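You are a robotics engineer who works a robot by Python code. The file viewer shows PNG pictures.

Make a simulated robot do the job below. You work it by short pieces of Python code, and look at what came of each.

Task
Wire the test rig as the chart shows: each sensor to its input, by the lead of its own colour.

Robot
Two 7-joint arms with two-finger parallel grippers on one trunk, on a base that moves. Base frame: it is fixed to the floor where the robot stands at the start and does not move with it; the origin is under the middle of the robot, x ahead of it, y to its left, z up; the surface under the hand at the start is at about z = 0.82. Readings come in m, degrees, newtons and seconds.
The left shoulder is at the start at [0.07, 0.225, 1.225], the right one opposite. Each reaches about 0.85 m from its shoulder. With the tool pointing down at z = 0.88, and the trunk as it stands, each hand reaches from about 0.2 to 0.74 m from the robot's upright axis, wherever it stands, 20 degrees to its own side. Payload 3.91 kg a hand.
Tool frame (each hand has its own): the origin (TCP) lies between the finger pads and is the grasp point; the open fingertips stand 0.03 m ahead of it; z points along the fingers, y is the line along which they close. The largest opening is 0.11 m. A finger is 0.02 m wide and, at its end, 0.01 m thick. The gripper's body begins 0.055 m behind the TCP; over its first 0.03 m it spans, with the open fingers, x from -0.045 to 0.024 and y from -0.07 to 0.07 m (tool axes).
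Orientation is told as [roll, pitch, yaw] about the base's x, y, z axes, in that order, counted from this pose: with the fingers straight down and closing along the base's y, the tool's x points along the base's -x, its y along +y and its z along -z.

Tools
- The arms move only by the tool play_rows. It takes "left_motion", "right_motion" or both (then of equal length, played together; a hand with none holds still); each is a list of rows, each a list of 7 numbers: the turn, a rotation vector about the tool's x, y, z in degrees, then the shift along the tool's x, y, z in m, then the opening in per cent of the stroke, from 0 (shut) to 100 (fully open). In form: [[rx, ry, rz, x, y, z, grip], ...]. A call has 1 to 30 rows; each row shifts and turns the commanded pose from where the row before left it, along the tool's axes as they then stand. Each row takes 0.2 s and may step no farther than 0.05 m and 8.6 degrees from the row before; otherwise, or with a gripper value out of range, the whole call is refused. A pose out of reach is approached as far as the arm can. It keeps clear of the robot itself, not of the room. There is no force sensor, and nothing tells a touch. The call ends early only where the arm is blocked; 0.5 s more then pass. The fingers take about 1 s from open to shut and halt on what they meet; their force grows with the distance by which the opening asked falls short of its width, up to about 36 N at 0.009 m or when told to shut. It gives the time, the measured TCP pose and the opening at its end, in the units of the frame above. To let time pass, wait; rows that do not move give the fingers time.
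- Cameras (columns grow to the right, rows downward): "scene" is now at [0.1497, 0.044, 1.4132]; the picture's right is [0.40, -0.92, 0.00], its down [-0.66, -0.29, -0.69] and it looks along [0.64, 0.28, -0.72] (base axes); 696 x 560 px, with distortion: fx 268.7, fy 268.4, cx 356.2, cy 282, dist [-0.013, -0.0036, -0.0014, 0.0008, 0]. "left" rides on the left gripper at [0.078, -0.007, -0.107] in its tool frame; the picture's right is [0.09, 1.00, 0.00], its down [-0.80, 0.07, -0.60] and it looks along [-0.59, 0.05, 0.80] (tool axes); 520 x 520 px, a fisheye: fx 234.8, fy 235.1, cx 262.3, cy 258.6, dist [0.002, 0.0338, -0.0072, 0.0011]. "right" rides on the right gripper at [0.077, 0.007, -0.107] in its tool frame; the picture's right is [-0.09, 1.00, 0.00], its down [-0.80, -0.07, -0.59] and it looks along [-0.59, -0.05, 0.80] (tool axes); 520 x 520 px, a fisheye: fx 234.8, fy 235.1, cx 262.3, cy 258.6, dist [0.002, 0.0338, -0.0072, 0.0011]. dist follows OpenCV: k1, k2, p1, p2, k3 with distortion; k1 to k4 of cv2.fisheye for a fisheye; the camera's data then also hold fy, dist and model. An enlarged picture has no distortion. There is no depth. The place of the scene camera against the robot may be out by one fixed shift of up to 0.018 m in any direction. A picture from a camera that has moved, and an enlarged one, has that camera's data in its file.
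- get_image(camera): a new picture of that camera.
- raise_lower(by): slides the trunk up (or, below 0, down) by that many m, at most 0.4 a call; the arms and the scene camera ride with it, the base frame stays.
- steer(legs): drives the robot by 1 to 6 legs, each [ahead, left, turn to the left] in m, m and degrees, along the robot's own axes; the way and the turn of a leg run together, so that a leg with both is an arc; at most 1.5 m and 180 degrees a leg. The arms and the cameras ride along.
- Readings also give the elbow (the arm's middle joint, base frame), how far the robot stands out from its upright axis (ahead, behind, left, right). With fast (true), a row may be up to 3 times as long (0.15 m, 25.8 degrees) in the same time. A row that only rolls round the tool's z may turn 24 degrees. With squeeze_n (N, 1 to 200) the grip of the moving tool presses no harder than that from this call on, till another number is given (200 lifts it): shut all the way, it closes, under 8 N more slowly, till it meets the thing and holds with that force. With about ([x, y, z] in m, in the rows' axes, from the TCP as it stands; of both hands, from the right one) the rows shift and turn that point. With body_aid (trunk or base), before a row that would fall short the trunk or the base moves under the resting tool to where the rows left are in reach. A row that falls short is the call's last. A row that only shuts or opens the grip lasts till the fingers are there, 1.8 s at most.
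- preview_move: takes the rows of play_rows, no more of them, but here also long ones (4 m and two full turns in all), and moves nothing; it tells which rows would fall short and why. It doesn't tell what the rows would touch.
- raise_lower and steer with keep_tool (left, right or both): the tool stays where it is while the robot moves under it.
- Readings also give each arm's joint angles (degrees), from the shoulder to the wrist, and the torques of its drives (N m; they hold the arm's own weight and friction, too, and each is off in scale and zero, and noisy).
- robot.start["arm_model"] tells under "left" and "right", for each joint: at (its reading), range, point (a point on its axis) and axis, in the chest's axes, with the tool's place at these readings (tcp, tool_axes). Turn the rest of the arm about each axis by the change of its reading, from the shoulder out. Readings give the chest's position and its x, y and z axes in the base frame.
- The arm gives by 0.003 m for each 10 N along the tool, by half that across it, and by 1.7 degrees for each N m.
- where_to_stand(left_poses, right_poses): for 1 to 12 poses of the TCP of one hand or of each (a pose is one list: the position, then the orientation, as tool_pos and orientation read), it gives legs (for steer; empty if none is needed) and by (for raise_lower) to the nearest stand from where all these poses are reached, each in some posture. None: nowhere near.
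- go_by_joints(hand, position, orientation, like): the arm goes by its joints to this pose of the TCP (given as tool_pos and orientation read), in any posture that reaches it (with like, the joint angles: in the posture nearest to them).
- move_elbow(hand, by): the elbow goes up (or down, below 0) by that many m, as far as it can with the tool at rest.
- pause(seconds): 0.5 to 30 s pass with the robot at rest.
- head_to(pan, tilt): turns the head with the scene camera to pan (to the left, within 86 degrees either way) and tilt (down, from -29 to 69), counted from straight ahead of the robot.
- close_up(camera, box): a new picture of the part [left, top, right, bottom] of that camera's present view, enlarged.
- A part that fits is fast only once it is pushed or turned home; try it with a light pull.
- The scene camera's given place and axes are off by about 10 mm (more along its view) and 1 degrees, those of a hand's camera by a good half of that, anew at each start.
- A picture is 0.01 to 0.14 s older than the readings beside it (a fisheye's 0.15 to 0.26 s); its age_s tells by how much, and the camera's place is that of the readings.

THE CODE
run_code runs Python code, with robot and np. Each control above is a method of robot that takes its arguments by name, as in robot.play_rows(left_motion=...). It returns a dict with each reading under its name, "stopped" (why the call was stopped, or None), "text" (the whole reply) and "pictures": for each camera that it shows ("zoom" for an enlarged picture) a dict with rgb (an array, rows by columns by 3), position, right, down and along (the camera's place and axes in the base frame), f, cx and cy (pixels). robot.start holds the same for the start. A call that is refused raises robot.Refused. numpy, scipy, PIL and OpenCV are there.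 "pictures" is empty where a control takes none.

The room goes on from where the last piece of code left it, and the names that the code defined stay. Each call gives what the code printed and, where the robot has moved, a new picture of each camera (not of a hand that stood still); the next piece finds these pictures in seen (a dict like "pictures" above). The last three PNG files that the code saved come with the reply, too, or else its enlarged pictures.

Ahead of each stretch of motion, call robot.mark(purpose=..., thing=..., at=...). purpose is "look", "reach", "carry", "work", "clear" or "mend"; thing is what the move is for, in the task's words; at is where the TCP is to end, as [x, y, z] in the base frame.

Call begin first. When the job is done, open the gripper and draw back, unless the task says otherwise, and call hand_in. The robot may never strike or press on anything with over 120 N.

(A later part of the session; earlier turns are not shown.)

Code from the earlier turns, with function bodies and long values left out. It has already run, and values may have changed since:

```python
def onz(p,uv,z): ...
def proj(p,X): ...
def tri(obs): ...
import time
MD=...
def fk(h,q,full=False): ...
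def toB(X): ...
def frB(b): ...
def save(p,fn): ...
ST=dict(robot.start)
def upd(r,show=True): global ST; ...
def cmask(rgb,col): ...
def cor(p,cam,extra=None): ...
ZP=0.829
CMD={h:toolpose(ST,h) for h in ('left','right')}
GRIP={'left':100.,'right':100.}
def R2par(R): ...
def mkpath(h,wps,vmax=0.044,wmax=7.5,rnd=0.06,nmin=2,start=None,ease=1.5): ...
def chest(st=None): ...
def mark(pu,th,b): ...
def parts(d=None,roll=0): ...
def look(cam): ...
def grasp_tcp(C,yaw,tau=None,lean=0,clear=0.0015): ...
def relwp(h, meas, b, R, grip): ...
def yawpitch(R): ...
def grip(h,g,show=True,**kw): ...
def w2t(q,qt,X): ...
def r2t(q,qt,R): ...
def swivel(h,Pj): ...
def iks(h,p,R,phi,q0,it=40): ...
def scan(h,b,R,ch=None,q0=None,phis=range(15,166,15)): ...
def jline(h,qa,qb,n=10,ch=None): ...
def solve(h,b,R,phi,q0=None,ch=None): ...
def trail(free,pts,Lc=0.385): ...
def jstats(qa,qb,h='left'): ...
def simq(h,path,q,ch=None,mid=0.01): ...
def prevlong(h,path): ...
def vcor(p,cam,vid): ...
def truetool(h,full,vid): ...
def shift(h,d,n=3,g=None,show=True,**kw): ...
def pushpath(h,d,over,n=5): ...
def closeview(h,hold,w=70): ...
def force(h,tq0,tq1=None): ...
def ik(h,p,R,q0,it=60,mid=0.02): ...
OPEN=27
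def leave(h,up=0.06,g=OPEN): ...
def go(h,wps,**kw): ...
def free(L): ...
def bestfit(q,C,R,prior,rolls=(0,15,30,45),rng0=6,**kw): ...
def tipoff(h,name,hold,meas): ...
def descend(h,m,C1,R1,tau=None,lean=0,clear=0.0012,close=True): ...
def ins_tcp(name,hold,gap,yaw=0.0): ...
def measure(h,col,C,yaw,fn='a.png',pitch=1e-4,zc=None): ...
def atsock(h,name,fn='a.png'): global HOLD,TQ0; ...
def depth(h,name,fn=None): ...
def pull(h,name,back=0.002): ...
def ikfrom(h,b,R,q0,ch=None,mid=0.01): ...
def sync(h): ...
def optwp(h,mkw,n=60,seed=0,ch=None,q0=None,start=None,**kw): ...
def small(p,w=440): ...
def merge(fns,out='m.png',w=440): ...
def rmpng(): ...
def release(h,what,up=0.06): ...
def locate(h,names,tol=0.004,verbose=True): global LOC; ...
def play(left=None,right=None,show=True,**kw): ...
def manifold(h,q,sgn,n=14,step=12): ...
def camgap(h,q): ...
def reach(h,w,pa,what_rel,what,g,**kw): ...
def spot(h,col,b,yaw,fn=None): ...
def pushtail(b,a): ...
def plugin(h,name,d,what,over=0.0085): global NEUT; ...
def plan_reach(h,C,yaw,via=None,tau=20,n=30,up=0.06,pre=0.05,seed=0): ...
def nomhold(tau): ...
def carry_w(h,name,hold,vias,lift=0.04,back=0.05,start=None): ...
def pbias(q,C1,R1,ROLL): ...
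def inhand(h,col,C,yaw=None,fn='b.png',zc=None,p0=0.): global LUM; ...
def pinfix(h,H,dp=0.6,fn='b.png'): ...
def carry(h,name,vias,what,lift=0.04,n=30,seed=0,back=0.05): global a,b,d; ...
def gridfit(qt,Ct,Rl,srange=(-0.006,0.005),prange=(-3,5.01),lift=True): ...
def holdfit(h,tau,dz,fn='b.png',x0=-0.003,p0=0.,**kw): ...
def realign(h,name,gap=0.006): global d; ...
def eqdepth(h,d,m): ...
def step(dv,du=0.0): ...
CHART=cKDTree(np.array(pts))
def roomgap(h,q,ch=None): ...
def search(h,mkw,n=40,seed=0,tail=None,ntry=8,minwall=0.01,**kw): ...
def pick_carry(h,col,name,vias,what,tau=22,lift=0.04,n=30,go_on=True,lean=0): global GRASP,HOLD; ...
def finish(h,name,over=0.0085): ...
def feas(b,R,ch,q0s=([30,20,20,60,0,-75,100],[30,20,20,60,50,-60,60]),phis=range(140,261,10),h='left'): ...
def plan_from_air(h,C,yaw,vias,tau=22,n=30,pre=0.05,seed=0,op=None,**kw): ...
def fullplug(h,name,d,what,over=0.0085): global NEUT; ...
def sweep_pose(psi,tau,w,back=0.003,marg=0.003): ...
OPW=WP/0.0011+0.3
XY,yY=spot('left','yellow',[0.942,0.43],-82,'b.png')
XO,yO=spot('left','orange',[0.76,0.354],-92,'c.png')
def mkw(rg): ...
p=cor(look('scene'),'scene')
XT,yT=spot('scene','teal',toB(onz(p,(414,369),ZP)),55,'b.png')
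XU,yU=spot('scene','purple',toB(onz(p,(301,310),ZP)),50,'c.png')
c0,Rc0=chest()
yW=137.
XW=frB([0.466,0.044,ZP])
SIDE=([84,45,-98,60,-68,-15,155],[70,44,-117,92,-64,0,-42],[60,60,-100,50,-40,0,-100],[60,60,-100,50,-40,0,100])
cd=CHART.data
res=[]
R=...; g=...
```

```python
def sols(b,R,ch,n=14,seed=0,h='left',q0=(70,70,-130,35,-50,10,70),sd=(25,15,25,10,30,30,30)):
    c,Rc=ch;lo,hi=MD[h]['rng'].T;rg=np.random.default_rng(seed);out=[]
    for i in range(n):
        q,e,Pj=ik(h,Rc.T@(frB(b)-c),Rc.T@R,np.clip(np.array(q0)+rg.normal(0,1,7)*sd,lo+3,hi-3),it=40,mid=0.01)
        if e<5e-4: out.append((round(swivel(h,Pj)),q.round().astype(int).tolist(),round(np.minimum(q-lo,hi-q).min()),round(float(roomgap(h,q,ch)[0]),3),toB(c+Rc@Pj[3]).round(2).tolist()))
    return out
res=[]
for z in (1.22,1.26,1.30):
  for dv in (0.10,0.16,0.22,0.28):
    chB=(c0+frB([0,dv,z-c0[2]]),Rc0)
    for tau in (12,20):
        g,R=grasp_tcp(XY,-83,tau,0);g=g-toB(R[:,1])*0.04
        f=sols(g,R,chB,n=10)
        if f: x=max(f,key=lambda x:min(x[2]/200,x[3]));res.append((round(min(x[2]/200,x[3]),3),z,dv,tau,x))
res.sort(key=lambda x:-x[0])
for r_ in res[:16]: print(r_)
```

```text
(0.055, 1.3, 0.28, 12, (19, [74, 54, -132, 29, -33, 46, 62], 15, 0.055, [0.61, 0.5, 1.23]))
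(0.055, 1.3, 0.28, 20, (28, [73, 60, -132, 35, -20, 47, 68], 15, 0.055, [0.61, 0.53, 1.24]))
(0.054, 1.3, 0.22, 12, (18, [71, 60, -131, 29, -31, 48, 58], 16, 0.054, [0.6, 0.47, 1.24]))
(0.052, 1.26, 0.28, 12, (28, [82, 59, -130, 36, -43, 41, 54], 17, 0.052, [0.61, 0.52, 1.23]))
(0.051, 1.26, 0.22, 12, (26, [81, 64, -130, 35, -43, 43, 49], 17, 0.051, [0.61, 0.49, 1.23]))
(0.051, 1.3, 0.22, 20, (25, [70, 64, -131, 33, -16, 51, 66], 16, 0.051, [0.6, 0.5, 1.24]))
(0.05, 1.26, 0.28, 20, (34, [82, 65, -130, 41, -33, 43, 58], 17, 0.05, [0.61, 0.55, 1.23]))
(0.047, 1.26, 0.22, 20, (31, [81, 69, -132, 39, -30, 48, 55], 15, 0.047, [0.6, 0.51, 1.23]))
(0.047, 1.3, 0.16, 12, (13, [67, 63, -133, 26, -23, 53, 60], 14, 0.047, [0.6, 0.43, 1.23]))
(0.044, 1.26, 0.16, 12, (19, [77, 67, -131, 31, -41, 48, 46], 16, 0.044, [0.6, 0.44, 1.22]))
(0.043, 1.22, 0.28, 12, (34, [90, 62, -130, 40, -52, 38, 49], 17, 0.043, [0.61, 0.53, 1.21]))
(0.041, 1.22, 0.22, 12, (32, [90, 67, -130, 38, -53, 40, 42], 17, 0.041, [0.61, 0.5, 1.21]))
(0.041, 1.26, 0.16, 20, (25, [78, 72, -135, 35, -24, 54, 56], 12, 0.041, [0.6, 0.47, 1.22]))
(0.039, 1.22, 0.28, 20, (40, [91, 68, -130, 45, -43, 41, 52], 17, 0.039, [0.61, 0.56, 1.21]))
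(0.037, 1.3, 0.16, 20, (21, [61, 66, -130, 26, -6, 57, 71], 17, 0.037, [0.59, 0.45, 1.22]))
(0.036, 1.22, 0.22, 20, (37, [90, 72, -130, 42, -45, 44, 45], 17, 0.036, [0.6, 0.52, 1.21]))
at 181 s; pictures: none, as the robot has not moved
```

```python
ZC=1.26;ch=(c0+[0,0,ZC-c0[2]],Rc0)
b5,R5=ins_tcp('s5',nomhold(22),0.007);a5=tuple(R2par(R5))
for x in feas(b5+[0.03,0,0],R5,ch,q0s=SIDE,phis=range(50,131,20)): print(x)
gW,R=grasp_tcp(XW,yW,22)
G0=GRIP['left'];GRIP['left']=0
def mkpathU(h,wps,a0,start=None,**kw):
    """mkpath with an explicit (unwrapped) start yaw a0"""
    global R2par
    old=R2par
    def f(R):
        a=old(R);a[0]+=360*np.round((a0-a[0])/360);return a
    R2par=f
    try: return mkpath(h,wps,start=start,**kw)
    finally: R2par=old
wp=[(gW+[0,0,0.04],(yW-360,24,0),0),([0.56,-0.08,0.97],(-130,25,0),0),([0.70,-0.19,0.99],(-40,28,0),0),(b5+[-0.05,0,0.012],(-5,24,0),0),(b5,a5,0),(b5+[0.03,0,0],a5,0)]
pa=mkpathU('left',wp,yW-360,start=(frB(gW),R),rnd=0.05,wmax=8.);GRIP['left']=G0
q_,e,mg,ez,Q=simq('left',pa,np.array([75,50,-120,105,-64,0,-27.]),ch);print(len(pa),e,mg,ez,min(camgap('left',x) for x in Q));print(Q[::3].round(),Q[-1].round())
```

```text
(70, [77, 17, -30, 9, -38, -61, 84], 7, np.float64(0.15), [0.55, 0.04, 1.21])
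(90, [75, 17, -28, 12, -37, -63, 83], 10, np.float64(0.149), [0.55, 0.04, 1.2])
(110, [73, 18, -25, 16, -36, -66, 81], 14, np.float64(0.146), [0.56, 0.04, 1.19])
(130, [69, 18, -21, 21, -31, -70, 76], 19, np.float64(0.14), [0.55, 0.05, 1.18])
32 0.15840426917304234 0.0 1.224104652471808 0.12477269768181994
[[  88.   54. -119.  111.  -72.    9.  -27.]
 [  99.   57. -123.  111.  -70.   19.  -12.]
 [ 101.   62. -120.  109.  -66.   22.    7.]
 [ 101.   66. -116.  109.  -62.   21.   28.]
 [ 100.   69. -112.  110.  -57.   15.   50.]
 [  99.   69. -110.  109.  -54.    7.   73.]
 [  98.   65. -108.  106.  -52.   -2.   95.]
 [  97.   58. -106.   99.  -55.  -12.  118.]
 [  95.   47. -104.   86.  -62.  -17.  140.]
 [  93.   35. -105.   62.  -69.  -14.  154.]
 [  87.    8. -147.   12.  -49.   43.  172.]] [  86.    8. -147.   11.  -45.   46.  172.]
at 181 s; pictures: none, as the robot has not moved
```

```python
q0=np.array(ST['left_joint angles']);b0=toB(CMD['left'][0])
for dz,du,yw in ((0.06,0,0),(0.06,0,-20),(0.13,0,-30),(0.15,0.04,-45)):
    pa=mkpath('left',[(b0+[du,0,dz],(yw,22,0),27)])
    q_,e,mg,ez,Q=simq('left',pa,q0);print(dz,du,yw,q_.round(),round(swivel('left',fk('left',q_,True)[2])))
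    for sg in (1,-1): manifold('left',q_,sg,n=10,step=20)
```

```text
0.06 0 0 [ 39.  14.  -7.  46.   3. -70.  46.] 164
1 [ 40.  11.  -3.  45.  16. -69.  32.] [0.485 0.085 1.157]
1 [ 42.   7.   1.  42.  28. -66.  18.] [0.478 0.067 1.162]
1 [ 45.   4.   8.  38.  39. -61.   5.] [0.473 0.047 1.173]
1 [ 49.   0.  17.  33.  47. -53.  -7.] [0.471 0.028 1.189]
1 [ 54.  -2.  29.  29.  52. -44. -18.] [0.473 0.013 1.207]
1 [ 58.  -3.  41.  26.  55. -34. -27.] [0.478 0.003 1.225]
1 [ 62.  -3.  55.  25.  57. -23. -37.] [ 0.483 -0.002  1.24 ]
1 [ 66.  -4.  69.  25.  57. -12. -46.] [ 0.487 -0.006  1.252]
1 [ 69.  -4.  82.  27.  55.  -2. -55.] [ 0.489 -0.01   1.263]
1 [ 72.  -5.  96.  30.  51.   6. -66.] [ 0.489 -0.016  1.275]
-1 [ 40.  18. -11.  46. -10. -70.  60.] [0.508 0.109 1.164]
-1 [ 43.  21. -15.  43. -23. -68.  74.] [0.521 0.113 1.175]
-1 [ 46.  23. -23.  40. -34. -64.  88.] [0.535 0.113 1.191]
-1 [ 51.  25. -32.  36. -42. -58. 100.] [0.547 0.109 1.21 ]
-1 [ 56.  26. -44.  32. -49. -50. 110.] [0.556 0.1   1.23 ]
-1 [ 62.  26. -57.  28. -53. -41. 120.] [0.561 0.089 1.248]
-1 [ 66.  25. -71.  26. -56. -31. 129.] [0.561 0.078 1.262]
-1 [ 70.  24. -85.  24. -57. -21. 137.] [0.56  0.067 1.273]
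-1 [  73.   22. -100.   25.  -56.  -11.  146.] [0.559 0.059 1.283]
-1 [  76.   21. -114.   27.  -54.   -1.  155.] [0.559 0.054 1.293]
0.06 0 -20 [ 36.  16.  -1.  51. -12. -67.  37.] 162
1 [ 35.  12.   3.  51.   0. -67.  22.] [0.481 0.106 1.143]
1 [ 36.   8.   7.  51.  13. -67.   8.] [0.47  0.09  1.143]
1 [ 39.   5.  12.  49.  25. -64.  -7.] [0.462 0.071 1.149]
1 [ 42.   1.  19.  46.  35. -60. -20.] [0.457 0.05  1.16 ]
1 [ 46.  -2.  28.  43.  43. -53. -34.] [0.455 0.029 1.175]
1 [ 51.  -5.  39.  40.  49. -45. -45.] [0.456 0.012 1.194]
1 [ 56.  -7.  51.  38.  52. -36. -56.] [ 0.459 -0.002  1.213]
1 [ 61.  -8.  65.  37.  53. -26. -66.] [ 0.464 -0.012  1.232]
1 [ 66.  -8.  78.  38.  52. -17. -76.] [ 0.469 -0.019  1.251]
1 [ 71.  -8.  92.  39.  50.  -8. -86.] [ 0.474 -0.024  1.269]
-1 [ 38.  20.  -7.  49. -24. -64.  51.] [0.511 0.127 1.159]
-1 [ 41.  24. -14.  46. -34. -60.  65.] [0.528 0.132 1.174]
-1 [ 45.  27. -24.  43. -42. -54.  77.] [0.544 0.133 1.192]
-1 [ 50.  30. -37.  40. -48. -47.  88.] [0.557 0.131 1.212]
-1 [ 56.  32. -50.  38. -51. -38.  98.] [0.567 0.126 1.232]
-1 [ 61.  33. -64.  38. -53. -30. 108.] [0.574 0.12  1.25 ]
-1 [ 66.  33. -79.  37. -53. -21. 117.] [0.579 0.113 1.267]
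-1 [ 71.  32. -94.  38. -51. -12. 126.] [0.582 0.106 1.283]
-1 [  76.   31. -108.   40.  -48.   -4.  135.] [0.584 0.097 1.3  ]
-1 [  81.   29. -123.   42.  -44.    3.  145.] [0.583 0.088 1.316]
0.13 0 -30 [ 36.  15.   8.  61. -22. -76.  30.] 168
1 [ 35.  12.   9.  63.  -9. -77.  16.] [0.481 0.109 1.142]
1 [ 35.   9.  10.  63.   5. -78.   2.] [0.472 0.097 1.14 ]
1 [ 37.   7.  11.  62.  19. -77. -12.] [0.465 0.083 1.143]
1 [ 39.   4.  13.  60.  32. -74. -26.] [0.461 0.066 1.151]
1 [ 43.   0.  18.  57.  44. -70. -40.] [0.457 0.046 1.163]
1 [ 47.  -3.  25.  53.  53. -64. -53.] [0.454 0.024 1.18 ]
1 [ 53.  -6.  35.  51.  59. -56. -65.] [0.453 0.003 1.201]
1 [ 58.  -9.  47.  49.  62. -46. -75.] [ 0.452 -0.014  1.224]
1 [ 64. -11.  61.  49.  63. -35. -84.] [ 0.453 -0.027  1.248]
1 [ 70. -12.  74.  50.  61. -25. -93.] [ 0.455 -0.037  1.272]
-1 [ 37.  19.   4.  59. -35. -74.  44.] [0.509 0.126 1.157]
-1 [ 40.  23.  -2.  56. -46. -69.  58.] [0.527 0.134 1.172]
-1 [ 44.  28. -11.  53. -55. -63.  70.] [0.545 0.141 1.191]
-1 [ 48.  32. -22.  50. -60. -54.  81.] [0.562 0.146 1.212]
-1 [ 54.  36. -36.  49. -62. -45.  91.] [0.575 0.149 1.235]
-1 [ 59.  38. -50.  49. -63. -36.  99.] [0.586 0.15  1.257]
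-1 [ 66.  40. -65.  49. -62. -27. 106.] [0.594 0.149 1.279]
-1 [ 72.  41. -80.  50. -60. -19. 114.] [0.599 0.146 1.301]
-1 [ 79.  41. -95.  52. -57. -11. 121.] [0.602 0.14  1.323]
-1 [  86.   40. -110.   54.  -52.   -3.  129.] [0.603 0.133 1.345]
0.15 0.04 -45 [ 46.  20.  11.  47. -35. -71.  21.] 165
1 [ 45.  16.  15.  50. -23. -74.   7.] [0.516 0.097 1.179]
1 [ 44.  12.  18.  52.  -9. -76.  -7.] [0.505 0.086 1.174]
1 [ 45.  10.  19.  52.   5. -76. -20.] [0.497 0.074 1.174]
1 [ 47.   7.  21.  51.  18. -75. -34.] [0.493 0.06  1.18 ]
1 [ 50.   5.  24.  48.  31. -72. -48.] [0.491 0.045 1.192]
1 [ 54.   3.  29.  44.  43. -68. -62.] [0.492 0.029 1.209]
1 [ 59.   1.  38.  40.  51. -60. -74.] [0.496 0.015 1.231]
1 [ 65.   0.  48.  36.  57. -51. -85.] [0.501 0.005 1.254]
1 [ 70.   0.  61.  33.  60. -40. -95.] [ 0.507 -0.     1.276]
1 [  74.    1.   74.   32.   62.  -29. -104.] [ 0.514 -0.002  1.295]
-1 [ 49.  24.   4.  43. -46. -65.  34.] [0.547 0.116 1.205]
-1 [ 53.  28.  -7.  39. -53. -58.  45.] [0.562 0.123 1.224]
-1 [ 57.  31. -19.  35. -58. -49.  55.] [0.573 0.126 1.244]
-1 [ 62.  33. -33.  33. -61. -39.  64.] [0.582 0.126 1.263]
-1 [ 66.  35. -48.  32. -62. -29.  72.] [0.588 0.125 1.28 ]
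-1 [ 71.  36. -62.  32. -61. -19.  79.] [0.592 0.124 1.295]
-1 [ 75.  37. -77.  34. -60.  -9.  87.] [0.595 0.122 1.31 ]
-1 [ 80.  37. -92.  36. -57.  -0.  96.] [0.597 0.121 1.325]
-1 [  85.   37. -106.   39.  -52.    7.  104.] [0.599 0.119 1.341]
-1 [  89.   36. -120.   42.  -46.   14.  114.] [0.599 0.116 1.357]
at 181 s; pictures: none, as the robot has not moved
```

```python
rmpng();release('left','purple plug in input 4',0.06)
gY,RY=grasp_tcp(XY,-83,20,0);gY=gY-toB(RY[:,1])*0.04
mark('reach','yellow lead, near plug',gY)
r=go('left',[(b0+[-0.006,0,0.075],(0,24,0),OPEN),([0.855,-0.11,1.04],(-45,22,0),OPEN)],rnd=0.04)
if r:
    r=upd(robot.move_elbow(hand='left',by=0.17));sync('left');print(r['text'][:300])
```

```text
t 185.1 stopped None
  left B [ 0.8549 -0.1086  1.0426] ori [  0.     -22.2    -44.7846] w 0.0291 q [38.5, 15.4, 23.4, 62.6, -34.0, -81.0, 12.6] elb [0.5036 0.1148 1.1559]
  robot B [0.0953 0.1279] -50.9 chest z 1.3701
   left meas-cmd mm [-0.1  1.4  2.6]
t 188.0 stopped None
  left B [ 0.856  -0.1088  1.0425] ori [ -0.1    -22.2    -44.7846] w 0.0291 q [74.1, 49.9, -76.2, 53.3, -62.3, -11.4, 93.9] elb [0.6074 0.1925 1.3168]
  robot B [0.0953 0.1279] -50.9 chest z 1.3699
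t: 188.0
left_tool_pos: [0.8378, 0.2064, 1.0425]
left_orientation: [-0.1, -22.2, -23.7]
left_grip_width: 0.0291
left_joint angles: [74.1, 49.9, -76.2, 53.3, -62.3, -11.4, 93.9]
left_joint torques: [16.91, 3.75, 7.01, 1.34, 0.7, -0.16, -0.03]
left_elbow: [0.4975, 0.3981, 1.3168]
right_tool_pos: [0.24
at 188 s; pictures: scene, left
```

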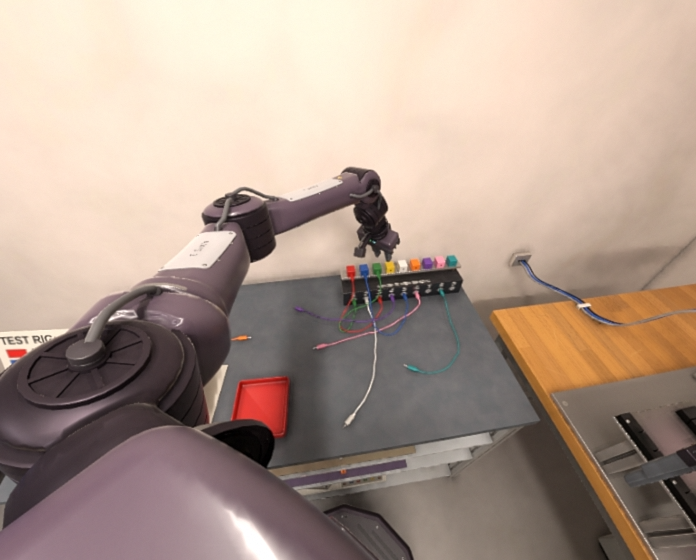

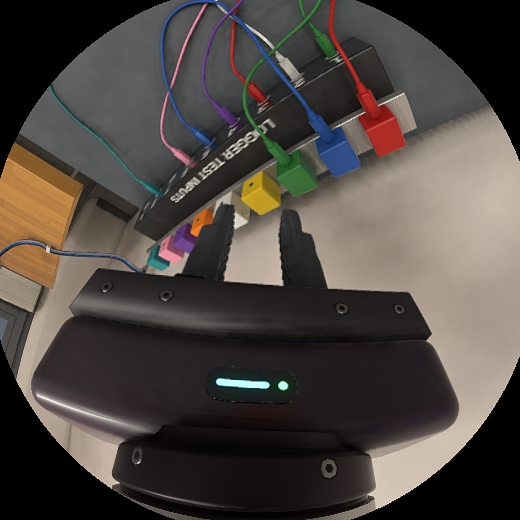

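```python
DV,DZ=0.23,0.09;print(gY)
pre=gY+[0,-DV,0.05+DZ]
pa=mkpath('left',[([0.88,0.05,1.04],(-65,21,0),55),(pre,(-83,20,0),OPW)],rnd=0.08)
tl=mkpath('left',[(pre-[0,0,0.05],(-83,20,0),OPW)],start=pa[-1][:2],vmax=0.02)
q_,e,mg,ez,Q=simq('left',pa+tl,np.array(ST['left_joint angles']));c0,Rc0=chest();chB=(c0+frB([0,DV,-DZ]),Rc0)
print(e,mg,ez,Q[len(pa)-1].round(),q_.round(),roomgap('left',Q[len(pa)-1],chB),roomgap('left',q_,chB))
t=prevlong('left',pa+tl);print(t[:300])
if 'every row' in t:
    play(left=pa);q_=np.array(ST['left_joint angles']);print(roomgap('left',q_,chB),swivel('left',fk('left',q_,True)[2]))
```

```text
[0.9002 0.4359 0.8525]
2.3792632904488573e-11 16.333029112400855 1.290544526152984 [ 70.  65. -95.  25. -64.  36.  24.] [  64.   59. -104.   19.  -50.   46.   34.] (np.float64(0.06655553806310002), np.float64(0.06481577579435638)) (np.float64(0.03269926946026166), np.float64(0.06481577579782971))
every row is in reach
t 191.2 stopped None
  left B [0.9014 0.2085 0.9926] ori [ -0.2    -20.1    -82.9846] w 0.1007 q [69.3, 67.6, -92.3, 28.2, -64.0, 33.3, 24.5] elb [0.5998 0.2823 1.3207]
  robot B [0.0953 0.1279] -50.9 chest z 1.3699
   left meas-cmd mm [1.2 2.6 0.1]
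(np.float64(0.06948972959752367), np.float64(0.06792200700895312)) 40.15654357446436
at 191 s; pictures: scene, left
```

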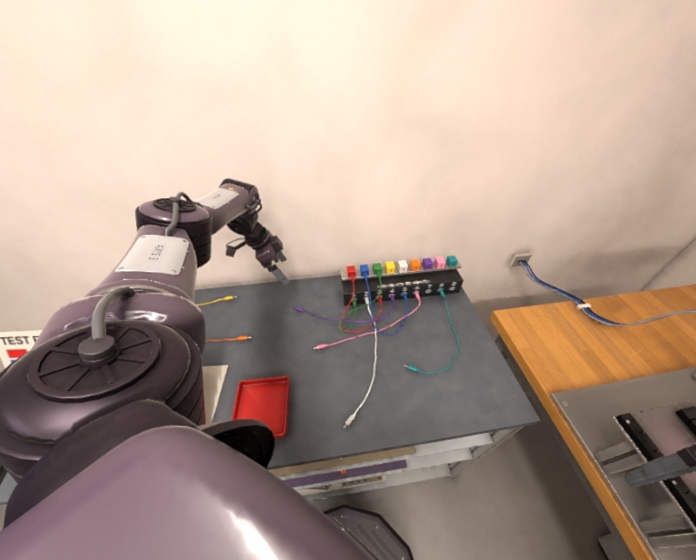

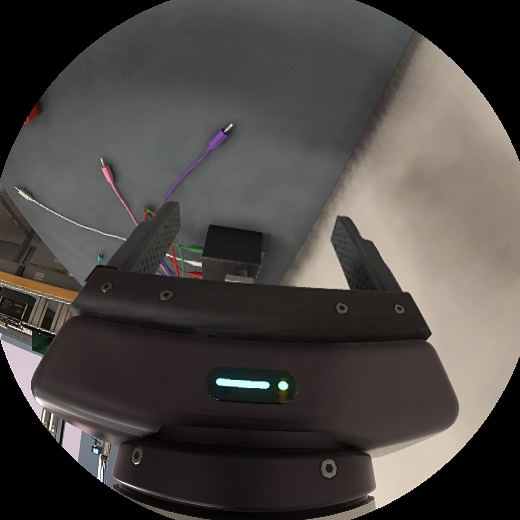

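```python
rmpng()
import cv2
for cam,fn in (('right','a.png'),('scene','b.png')):
    p=cor(look(cam),cam);im=p['rgb'].copy()
    for t in np.linspace(0,2*np.pi,60):
        for vv,col in ((0.128,(0,255,0)),(0.358,(255,255,0))):
            X_=frB([0.095+0.27*np.cos(t),vv+0.27*np.sin(t),0.12])
            if (X_-p['position'])@p['along']>0.02:
                uv=proj(p,X_)
                if abs(uv).max()<2000: cv2.circle(im,tuple(int(x) for x in uv),1,col,-1)
    save(im,fn)
merge(['a.png','b.png'],w=620)
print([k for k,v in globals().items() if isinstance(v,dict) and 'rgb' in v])
```

```text
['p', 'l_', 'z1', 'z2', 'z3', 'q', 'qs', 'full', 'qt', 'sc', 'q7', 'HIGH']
at 191 s; pictures: m.png
```

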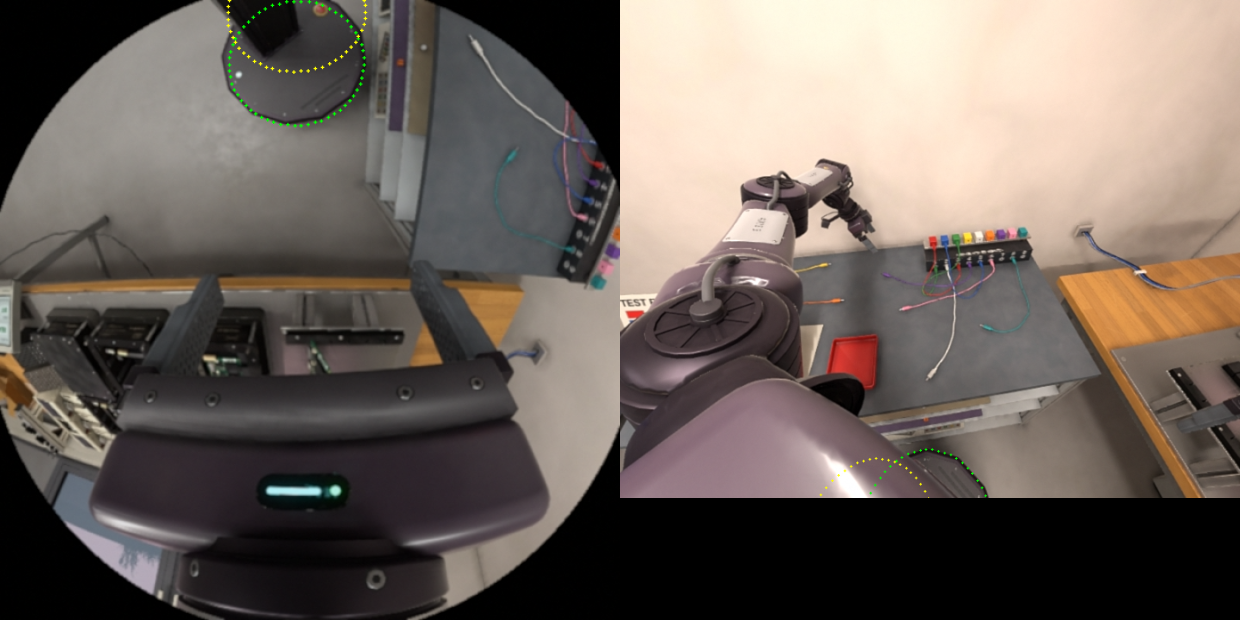

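```python
rmpng();fs=[]
for cam in robot.start['pictures']:
    p=robot.start['pictures'][cam]
    if cam=='right': continue
    p=cor(p,cam);im=p['rgb'].copy()
    for t in np.linspace(0,2*np.pi,60):
        for vv,col in ((0.128,(0,255,0)),(0.358,(255,255,0))):
            X_=frB([0.095+0.28*np.cos(t),vv+0.28*np.sin(t),0.12])
            if (X_-p['position'])@p['along']>0.02:
                uv=proj(p,X_)
                if abs(uv).max()<2000: cv2.circle(im,tuple(int(x) for x in uv),1,col,-1)
    save(im,cam[0]+'0.png');fs.append(cam[0]+'0.png')
merge(fs,w=700)
```

```text
at 191 s; pictures: m.png
```

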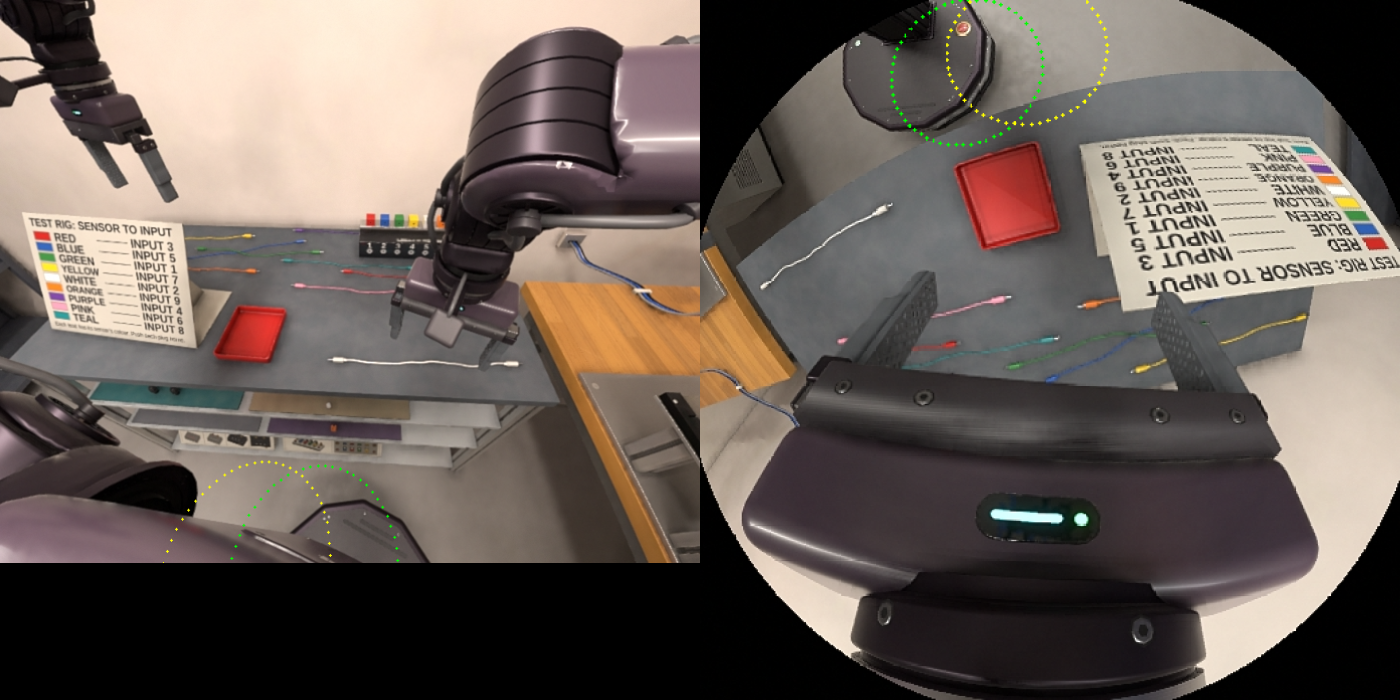

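```python
rmpng();step(DV,-0.002)
q_=np.array(ST['left_joint angles']);c0,Rc0=chest();print(roomgap('left',q_),roomgap('left',q_,(c0-[0,0,0.1],Rc0)))
```

```text
t 193.5 stopped None
  left B [0.8973 0.4435 0.9925] ori [  0.     -20.     -82.7846] w 0.1007 q [69.5, 67.0, -92.9, 27.2, -64.0, 33.9, 24.3] elb [0.5948 0.5166 1.3234]
  robot B [0.0876 0.3564] -50.6 chest z 1.3704
(np.float64(0.1532907429817268), np.float64(0.07017630270966835)) (np.float64(0.05874601820922825), np.float64(0.07017630270966835))
at 193 s; pictures: scene, right, left
```

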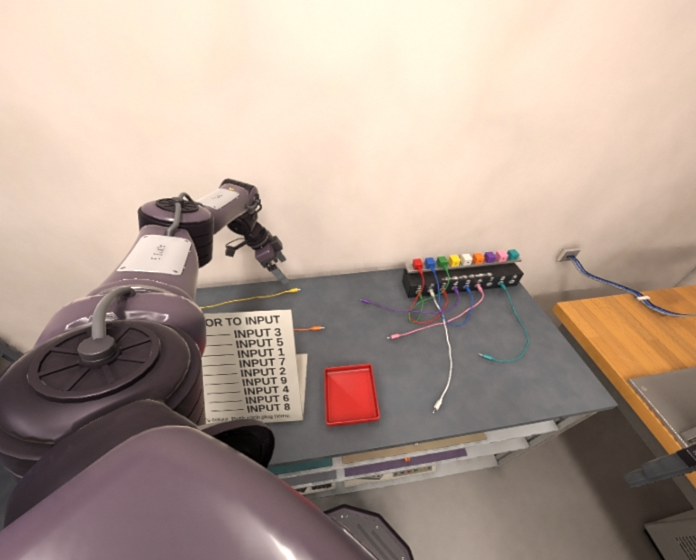

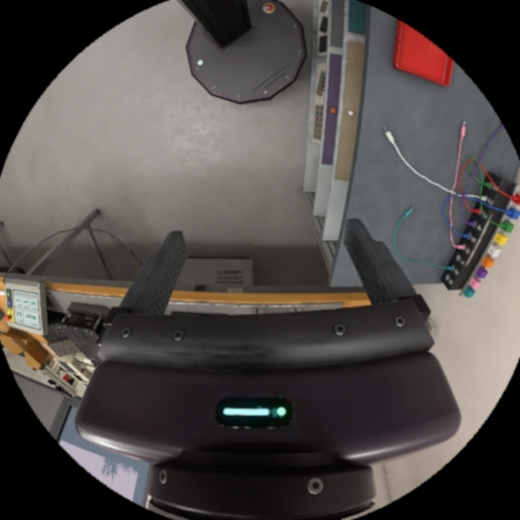

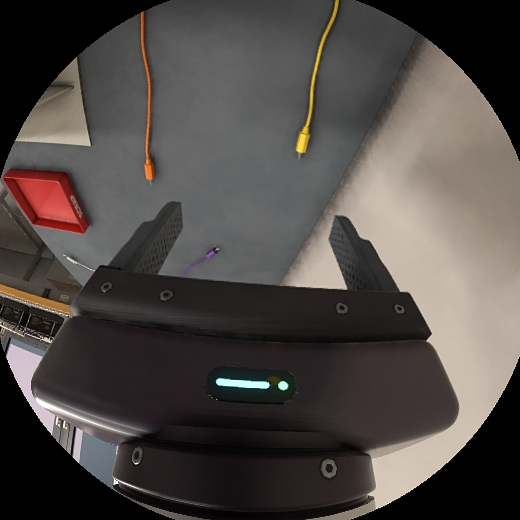

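```python
rmpng();r=upd(robot.raise_lower(by=-0.10));sync('left');sync('right')
time.sleep(0.6);LUM=False;m,C1,R1,ROLL,q=measure('left','yellow',XY,-84);merge(['a.png'],w=400)
def sweepL(C,yaw,tau,w,back=0.002,marg=0.004):
    g,R=grasp_tcp(C,yaw,tau);dd=np.array([np.cos(np.radians(yaw)),np.sin(np.radians(yaw)),0])
    return g-dd*back-toB(R[:,1])*(w/2-0.0064-marg),R
gY,RY=sweepL(C1,yawpitch(R1)[0],20,ST['left_grip_width']);print(gY)
w=relwp('left',m,gY,RY,GRIP['left'])
pa=mkpath('left',[(np.r_[w[0][:2],w[0][2]+0.02],w[1],w[2]),w],vmax=0.02,rnd=0.01)
q_,e,mg,ez,Q=simq('left',pa,np.array(ST['left_joint angles']));print(e,mg,ez,q_.round(),roomgap('left',np.array(ST['left_joint angles'])),roomgap('left',q_));print(prevlong('left',pa)[:200])
```

```text
t 195.3 stopped None
  left B [0.8971 0.4434 0.8928] ori [  0.     -20.     -82.7846] w 0.1007 q [69.6, 67.2, -92.7, 27.3, -64.2, 33.8, 24.1] elb [0.5992 0.514  1.2219]
  robot B [0.0876 0.3562] -50.6 chest z 1.2683
locate [] res None corr [-0.  -0.  -0.  -0.3  0.3 -1. ]
plug [0.943  0.4281 0.8254] [-84.3  -0. ] roll 24 med 0.29 182 22 | free z [0.9443 0.4254 0.822 ] [-84.6   1.5] 0.27
tool z true/read/cam/cmd [0.892  0.8928 0.8912 0.892 ]
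[0.9018 0.4389 0.8525]
3.385445826542691e-11 15.96335056186738 1.1950741079642224 [  67.   59. -110.   19.  -48.   50.   36.] (np.float64(0.05773598882059313), np.float64(0.07055698798831012)) (np.float64(0.027957026599938546), np.float64(0.0632181508095806))
every row is in reach
at 195 s; pictures: scene, right, left, m.png
```

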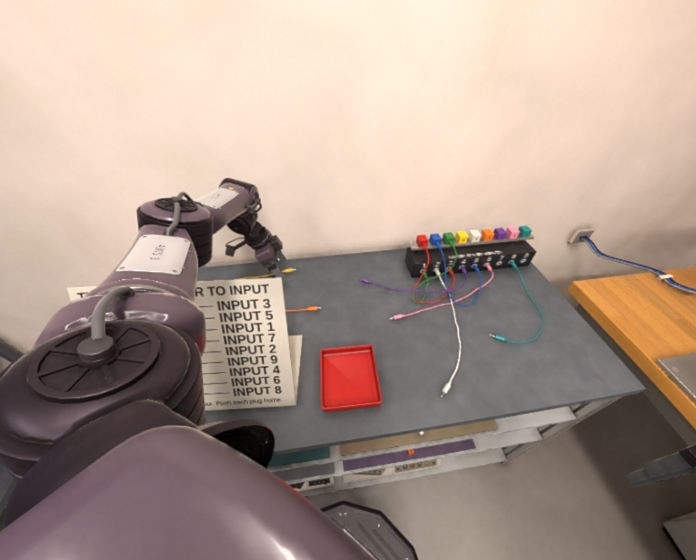

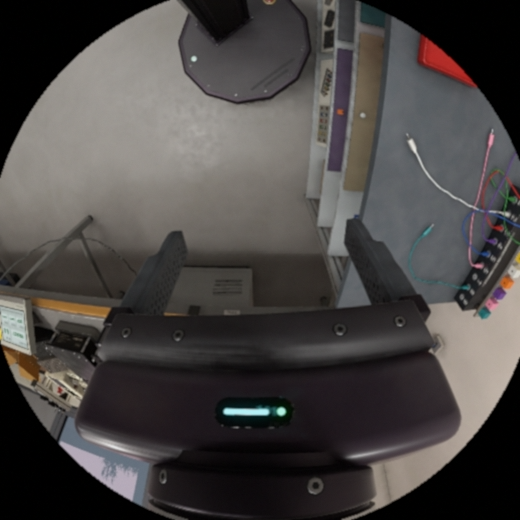

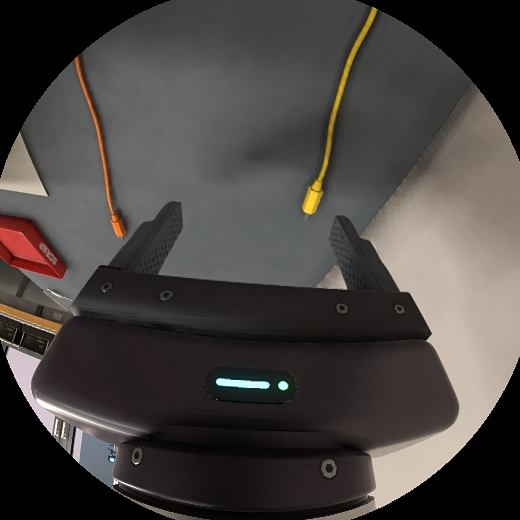

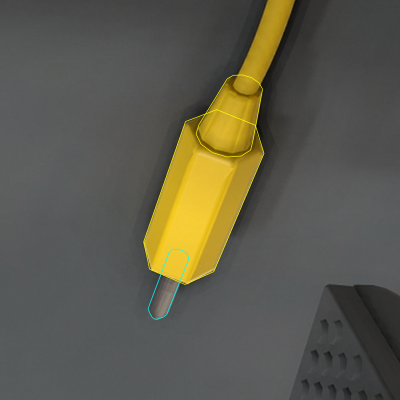

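```python
rmpng()
play(left=mkpath('left',[(np.r_[w[0][:2],w[0][2]+0.018],w[1],w[2])],vmax=0.02))
gp_=roomgap('left',np.array(ST['left_joint angles']));print(gp_)
if gp_[0]>0.034:
    play(left=mkpath('left',[w],vmax=0.02));print(roomgap('left',np.array(ST['left_joint angles'])))
    grip('left',0);time.sleep(0.6)
    mm=locate('left',[]);GRASP=(R2par(mm[1])[1],mm[0][2]-ZP);print(GRASP,CMD['left'][0][2],ST['left_tool_pos'][2])
    HOLD=holdfit('left',*GRASP,srange=(-0.008,0.008))
```

```text
t 197.1 stopped None
  left B [0.9013 0.4372 0.8717] ori [ -0.1    -20.     -84.1846] w 0.1007 q [68.0, 60.5, -100.7, 18.2, -59.5, 42.8, 25.2] elb [0.5984 0.4858 1.2037]
  robot B [0.0876 0.3562] -50.6 chest z 1.2706
   left meas-cmd mm [-0.4 -1.6  1.2]
(np.float64(0.041500441404871836), np.float64(0.06700254974815667))
t 198.4 stopped None
  left B [0.9013 0.4386 0.8524] ori [ -0.2    -20.     -84.1846] w 0.1007 q [65.4, 58.9, -104.7, 17.3, -52.8, 47.0, 30.6] elb [0.5955 0.4786 1.1939]
  robot B [0.0876 0.3562] -50.6 chest z 1.2708
   left meas-cmd mm [-0.4 -0.2 -0.1]
(np.float64(0.028916472781845164), np.float64(0.0667253851001125))
t 199.9 stopped None
  left B [0.9019 0.4389 0.8527] ori [ -0.2    -20.     -84.1846] w 0.0108 q [65.5, 58.6, -105.4, 16.8, -52.5, 47.7, 30.9] elb [0.5954 0.4791 1.1953]
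  robot B [0.0876 0.3562] -50.6 chest z 1.2708
locate [] res None corr [-0.  -0.  -0.   0.4 -0.3  0.1]
(np.float64(20.113086718899968), np.float64(0.02762620621812939)) 0.8524977354887149 0.8527
grid [(48, -2.2, 0.5, 32), (47, -2.0, 0.0, 32), (47, -2.2, 0.5, 28), (47, -2.0, 0.0, 28)]
hold centre [-0.0007  0.      0.0296] pitch 0.2 roll 31 tip [-0.0248  0.0002  0.0383] 0.51 14
at 200 s; pictures: scene, left, b.png
```

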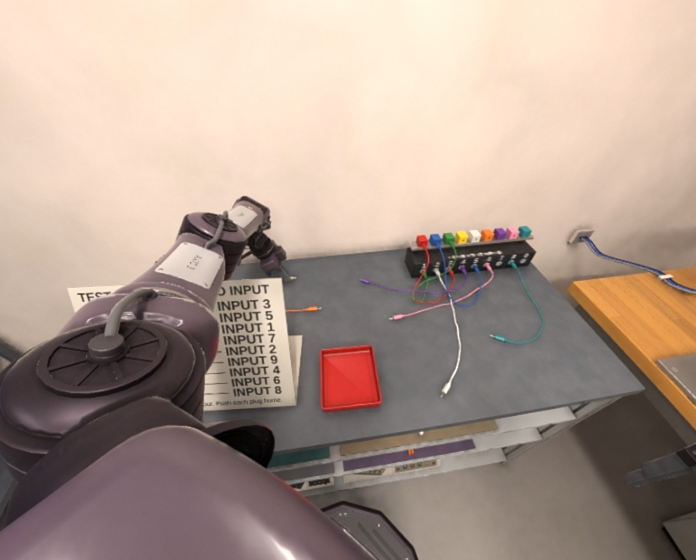

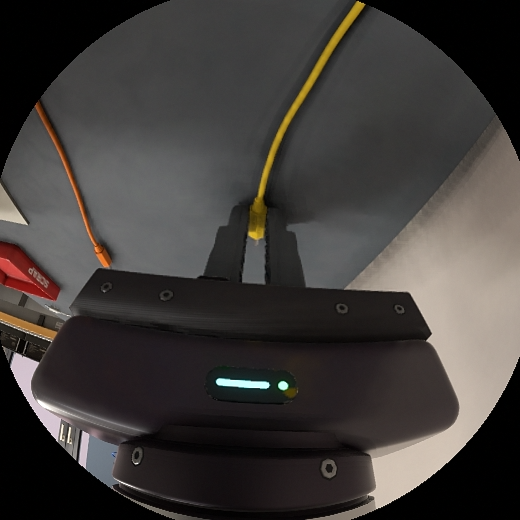

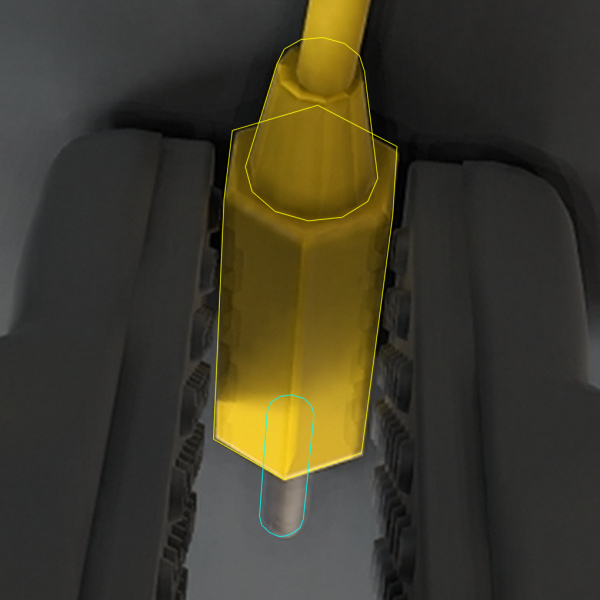

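```python
c0,Rc0=chest();S0=toB(c0+Rc0@fk('left',np.array(ST['left_joint angles']),True)[2][1]);print('shoulder',S0)
TK={'i7':ins_tcp('i7',nomhold(20),-0.02),'i9':ins_tcp('i9',nomhold(22),-0.02),'s4':ins_tcp('s4',nomhold(22),-0.02),'s9':ins_tcp('s9',nomhold(22),-0.02),
 'Yf':grasp_tcp(frB([0.78,0.08,ZP]),80,22),'Pu':grasp_tcp(XU,59,22),'Wh':grasp_tcp(XW,137,22),'Pk':grasp_tcp(frB([0.685,0.135,ZP]),100,22),'Or':grasp_tcp(XO,-92,22),'Te':grasp_tcp(XT,59,22)}
def famb(b,R,ch,fam):
    if fam=='d':
        f=sols(b,R,ch,n=10,q0=(20,20,10,65,10,-75,50),sd=(20,10,25,20,40,15,70));f=[x for x in f if (x[0]>135 or x[0]<-150) and x[1][1]>-3 and camgap('left',np.array(x[1],float))>0.07]
    else:
        f=sols(b,R,ch,n=8,q0=(70,50,-105,70,-60,0,20),sd=(15,10,20,20,15,15,100));f=[x for x in f if 0<x[0]<115]
    f=[x for x in f if x[3]>0.02]
    return max(f,key=lambda x:x[2]) if f else None
for sv in (-0.02,0.06):
  for z in (1.30,1.38,1.45):
    ch=(c0+frB([0.005,sv-S0[1],z-c0[2]]),Rc0)
    for fam in 'ds':
        o_={k:famb(*v,ch,fam) for k,v in TK.items()}
        print(sv,z,fam,' '.join(f"{k}:{x[2]}({x[1][6]})" if x else f"{k}:--" for k,x in o_.items()))
```

```text
shoulder [0.309  0.4432 1.2711]
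-0.02 1.3 d i7:38(25) i9:40(56) s4:28(8) s9:37(31) Yf:22(50) Pu:42(18) Wh:2(126) Pk:14(125) Or:-- Te:10(133)
-0.02 1.3 s i7:25(147) i9:24(146) s4:26(145) s9:18(154) Yf:20(-141) Pu:-- Wh:21(-59) Pk:18(-122) Or:-- Te:13(-101)
-0.02 1.38 d i7:44(55) i9:17(56) s4:42(48) s9:26(53) Yf:39(52) Pu:46(68) Wh:13(113) Pk:29(64) Or:-- Te:22(140)
-0.02 1.38 s i7:34(128) i9:-- s4:32(140) s9:15(80) Yf:21(-136) Pu:12(-160) Wh:24(-60) Pk:21(-117) Or:-- Te:19(-108)
-0.02 1.45 d i7:18(34) i9:-- s4:51(51) s9:-- Yf:46(85) Pu:-- Wh:18(-148) Pk:39(133) Or:-- Te:34(76)
-0.02 1.45 s i7:12(70) i9:-- s4:39(126) s9:-- Yf:19(-131) Pu:-- Wh:23(-59) Pk:18(-110) Or:-- Te:20(-112)
0.06 1.3 d i7:40(55) i9:-- s4:30(3) s9:-- Yf:18(125) Pu:38(24) Wh:1(158) Pk:10(130) Or:-- Te:6(136)
0.06 1.3 s i7:25(146) i9:-- s4:22(150) s9:-- Yf:18(-131) Pu:6(-166) Wh:18(-45) Pk:15(-111) Or:-- Te:14(-98)
0.06 1.38 d i7:19(38) i9:-- s4:42(51) s9:-- Yf:35(61) Pu:48(50) Wh:9(129) Pk:23(136) Or:-- Te:19(141)
0.06 1.38 s i7:-- i9:-- s4:30(141) s9:-- Yf:23(-131) Pu:14(-158) Wh:28(-50) Pk:24(-109) Or:-- Te:17(-103)
0.06 1.45 d i7:-- i9:-- s4:47(52) s9:-- Yf:44(128) Pu:24(74) Wh:20(113) Pk:36(94) Or:-- Te:32(96)
0.06 1.45 s i7:-- i9:-- s4:36(125) s9:-- Yf:20(-129) Pu:-- Wh:30(-52) Pk:22(-107) Or:-- Te:21(-111)
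at 200 s; pictures: none, as the robot has not moved
```

```python
DZ=0.11;DV=-0.463
chA=(c0+[0,0,DZ],Rc0);chC=(c0+frB([0.005,DV,DZ]),Rc0)
st=(CMD['left'][0]+[0,0,DZ],CMD['left'][1]);q0=np.array(ST['left_joint angles'])
b7,R7=ins_tcp('i7',HOLD,0.007);a7=tuple(R2par(R7));print(b7,a7)
for top,yw,ta,le in (([0.86,0.60,1.32],-45,30,0),([0.86,0.60,1.32],-45,40,10),([0.85,0.58,1.32],-30,45,0),([0.85,0.58,1.32],-60,35,20)):
    pa=mkpath('left',[([0.885,0.48,1.12],(-72,25,le/2),0),(top,(yw,ta,le),0)],start=st,rnd=0.1)
    q1,e,mg,ez,Q=simq('left',pa,q0,chA);print('A',len(pa),round(e,4),round(mg),round(ez,2),q1.round(),min(camgap('left',x) for x in Q).round(3))
    st2=(pa[-1][0]+frB([0.005,DV,0]),pa[-1][1])
    pb=mkpath('left',[([0.65,0.10,1.29],(yw*0.7,30,0),0),([0.63,-0.04,1.14],(yw*0.4,28,0),0),([0.68,-0.26,0.98],(-8,26,0),0),(b7+[-0.05,0,0.014],(0,23,0),0),(b7,a7,0),(b7+[0.03,0,0],a7,0)],start=st2,rnd=0.06)
    q2,e,mg,ez,Q=simq('left',pb,q1,chC);print('  B',len(pb),round(e,4),round(mg),round(ez,2),min(camgap('left',x) for x in Q).round(3));print(Q[::5].round(),q2.round())
# orange from this stand
for sv in (-0.02,0.04):
  for z in (1.18,1.24):
    ch=(c0+frB([0.005,sv-S0[1],z-c0[2]]),Rc0)
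    for tau in (12,20):
        v=grasp_tcp(XO,-92,tau);print(sv,z,tau,famb(*v,ch,'d'),famb(*v,ch,'s'))
```

```text
[ 0.8048 -0.2875  0.8768] (np.float64(-0.2896728303607574), np.float64(19.946583091600864), np.float64(1.8494981180010494e-08))
A 12 0.0198 0 1.31 [ 39. 117. -41.  63. -74.  35.  62.] 0.165
  B 23 0.0049 0 1.26 0.156
[[ 41. 120. -45.  68. -70.  36.  66.]
 [ 81. 147. -61. 124. -74.  19.  96.]
 [ 82. 124. -87. 142. -66. -21. 138.]
 [ 73.  73. -96. 112. -65. -38. 166.]
 [ 62.  42. -91.  51. -50. -21. 146.]] [ 63.  35. -91.  34. -49. -14. 139.]
A 12 0.0 16 1.31 [ 71. 120. -58.  78. -67.  19.  61.] 0.171
  B 23 0.0041 0 1.26 0.156
[[ 72. 122. -59.  81. -67.  19.  63.]
 [ 83. 147. -61. 125. -75.  18.  96.]
 [ 82. 124. -87. 142. -66. -21. 138.]
 [ 73.  73. -96. 112. -65. -38. 166.]
 [ 62.  42. -91.  51. -50. -21. 146.]] [ 63.  35. -91.  34. -49. -14. 139.]
A 12 0.0 15 1.31 [ 84. 122. -64.  87. -67.  11.  82.] 0.166
  B 22 0.0029 0 1.26 0.157
[[ 84. 124. -64.  90. -67.  11.  83.]
 [ 84. 147. -61. 132. -76.  11. 112.]
 [ 74. 114. -83. 140. -67. -27. 153.]
 [ 64.  66. -86. 104. -66. -40. 165.]
 [ 60.  38. -86.  39. -50. -19. 137.]] [ 61.  36. -86.  34. -49. -17. 135.]
A 12 0.0 17 1.31 [ 66. 123. -57.  83. -64.  22.  49.] 0.174
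  B 22 0.0038 0 1.27 0.157
[[  67.  124.  -57.   86.  -64.   21.   51.]
 [  84.  147.  -63.  126.  -75.   21.   88.]
 [  86.  119.  -93.  140.  -64.  -24.  134.]
 [  75.   66. -100.  105.  -62.  -37.  166.]
 [  63.   37.  -95.   39.  -49.  -14.  143.]] [ 64.  35. -95.  34. -48. -12. 141.]
-0.02 1.18 12 (-173, [0, 54, 106, 42, -18, -105, -122], 10, 0.031, [0.51, 0.15, 1.02]) (6, [56, 99, -122, 33, -41, 66, 8], 25, 0.045, [0.53, 0.19, 1.19])
-0.02 1.18 20 (-165, [-4, 62, 108, 27, 4, -104, -142], 11, 0.031, [0.52, 0.16, 1.06]) None
-0.02 1.24 12 (-171, [-1, 54, 101, 33, 2, -95, -139], 20, 0.038, [0.51, 0.15, 1.08]) None
-0.02 1.24 20 None None
0.04 1.18 12 (-168, [9, 43, 98, 60, -17, -112, -119], 3, 0.029, [0.5, 0.16, 0.98]) (28, [54, 106, -102, 49, -56, 48, 3], 28, 0.028, [0.51, 0.27, 1.21])
0.04 1.18 20 (-166, [8, 48, 96, 52, 5, -113, -139], 2, 0.033, [0.51, 0.17, 1.0]) (9, [74, 97, -126, 30, -64, 64, -10], 20, 0.021, [0.53, 0.25, 1.17])
0.04 1.24 12 (-171, [6, 41, 92, 54, 5, -103, -137], 12, 0.04, [0.49, 0.16, 1.03]) (20, [59, 101, -121, 49, -35, 51, 18], 26, 0.029, [0.52, 0.26, 1.25])
0.04 1.24 20 (-165, [7, 47, 100, 43, 0, -104, -136], 11, 0.023, [0.51, 0.17, 1.05]) None
at 200 s; pictures: none, as the robot has not moved
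```

```python
rmpng();mark('carry','yellow lead, plug to input 7',b7)
r=upd(robot.raise_lower(by=DZ));sync('left');sync('right')
def mkw(rg):
    j=lambda v:np.array(v)+rg.uniform(-.008,.008,3)
    return [(j([0.875,0.42,1.21]),(rg.uniform(-80,-65),rg.uniform(25,40),rg.uniform(0,15)),0),(j([0.77,0.25,1.335]),(rg.uniform(-70,-45),rg.uniform(28,45),rg.uniform(0,15)),0),(j([0.635,0.10,1.30]),(rg.uniform(-60,-30),rg.uniform(25,45),rg.uniform(-5,10)),0)]
o=search('left',mkw,20,0,rnd=[0.1,0.08],ease=2.5)
if o: print(o[2][::3].round());play(left=o[1])
```

```text
t 201.8 stopped None
  left B [0.9003 0.4392 0.9619] ori [ -0.2    -20.1    -84.3846] w 0.0108 q [65.5, 58.9, -105.2, 17.3, -52.6, 47.4, 30.8] elb [0.5963 0.4809 1.303 ]
  robot B [0.0876 0.3562] -50.6 chest z 1.3804
path 20 rows, margin 4 camgap 0.157 elbow z 1.31 chart,wall [0.133 0.065] q end [111.  66. -88. 120. -79. -18. 149.] [[-75.0, 28.0, 6.0], [-67.0, 40.0, 4.0], [-45.0, 43.0, -4.0]]
[[  67.   59. -108.   18.  -51.   49.   34.]
 [  74.   79.  -87.   46.  -65.   26.   31.]
 [  86.   90.  -78.   64.  -76.   15.   40.]
 [  91.   93.  -70.   82.  -80.   10.   60.]
 [  94.   89.  -66.   98.  -79.    5.   84.]
 [  97.   80.  -70.  114.  -78.   -8.  118.]
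 [ 107.   67.  -83.  120.  -80.  -18.  147.]]
t 206.6 stopped None
  left B [0.6263 0.1043 1.3005] ori [ -4.5    -42.9    -42.2846] w 0.0108 q [103.2, 64.9, -78.9, 121.0, -83.4, -19.9, 150.2] elb [0.6007 0.5017 1.4208]
  robot B [0.0876 0.3562] -50.6 chest z 1.382
   left meas-cmd mm [-3.7 -1.6 -0.5]
at 207 s; pictures: scene, right, left
```

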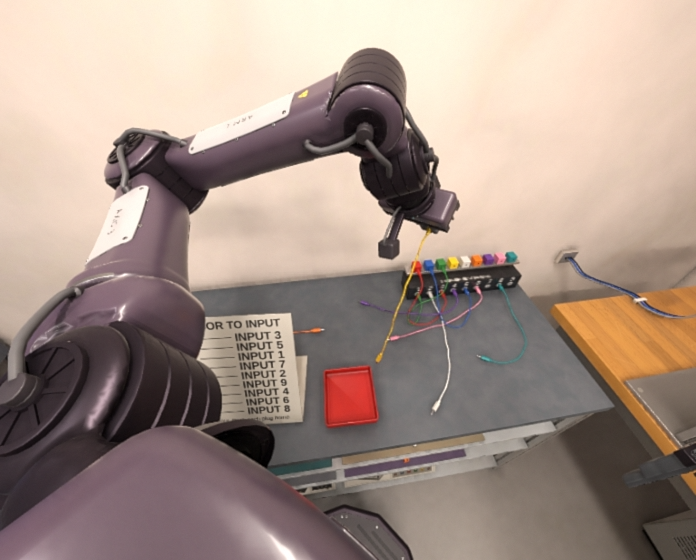

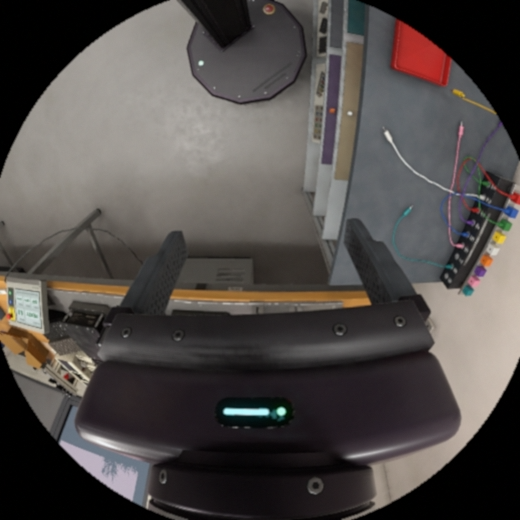

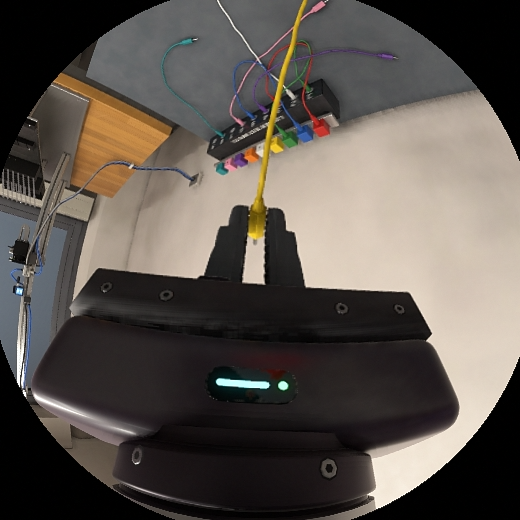

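```python
rmpng()
def yl(cam,uv,r=25):
    p=cor(look(cam),cam);mk_=cmask(p['rgb'],'yellow');ys,xs=np.nonzero(mk_);k=(abs(xs-uv[0])<r)&(abs(ys-uv[1])<r)
    return p,xs[k],ys[k]
for i in range(3):
    p1,xs,ys=yl('scene',(380,358));j=ys>=ys.max()-5;u1=(xs[j].mean(),ys[j].mean())
    p2,xs,ys=yl('right',(458,93));j=xs<=xs.min()+5;u2=(xs[j].mean(),ys[j].mean())
    t_=tri([(p1,u1),(p2,u2)]);print(np.round(u1),np.round(u2),toB(t_[0] if isinstance(t_,tuple) else t_));time.sleep(0.25)
```

```text
[391. 354.] [454. 111.] [0.5991 0.1443 0.8906]
[392. 354.] [454. 112.] [0.5977 0.1404 0.8933]
[393. 353.] [454. 114.] [0.6028 0.1369 0.8887]
at 210 s; pictures: none, as the robot has not moved
```

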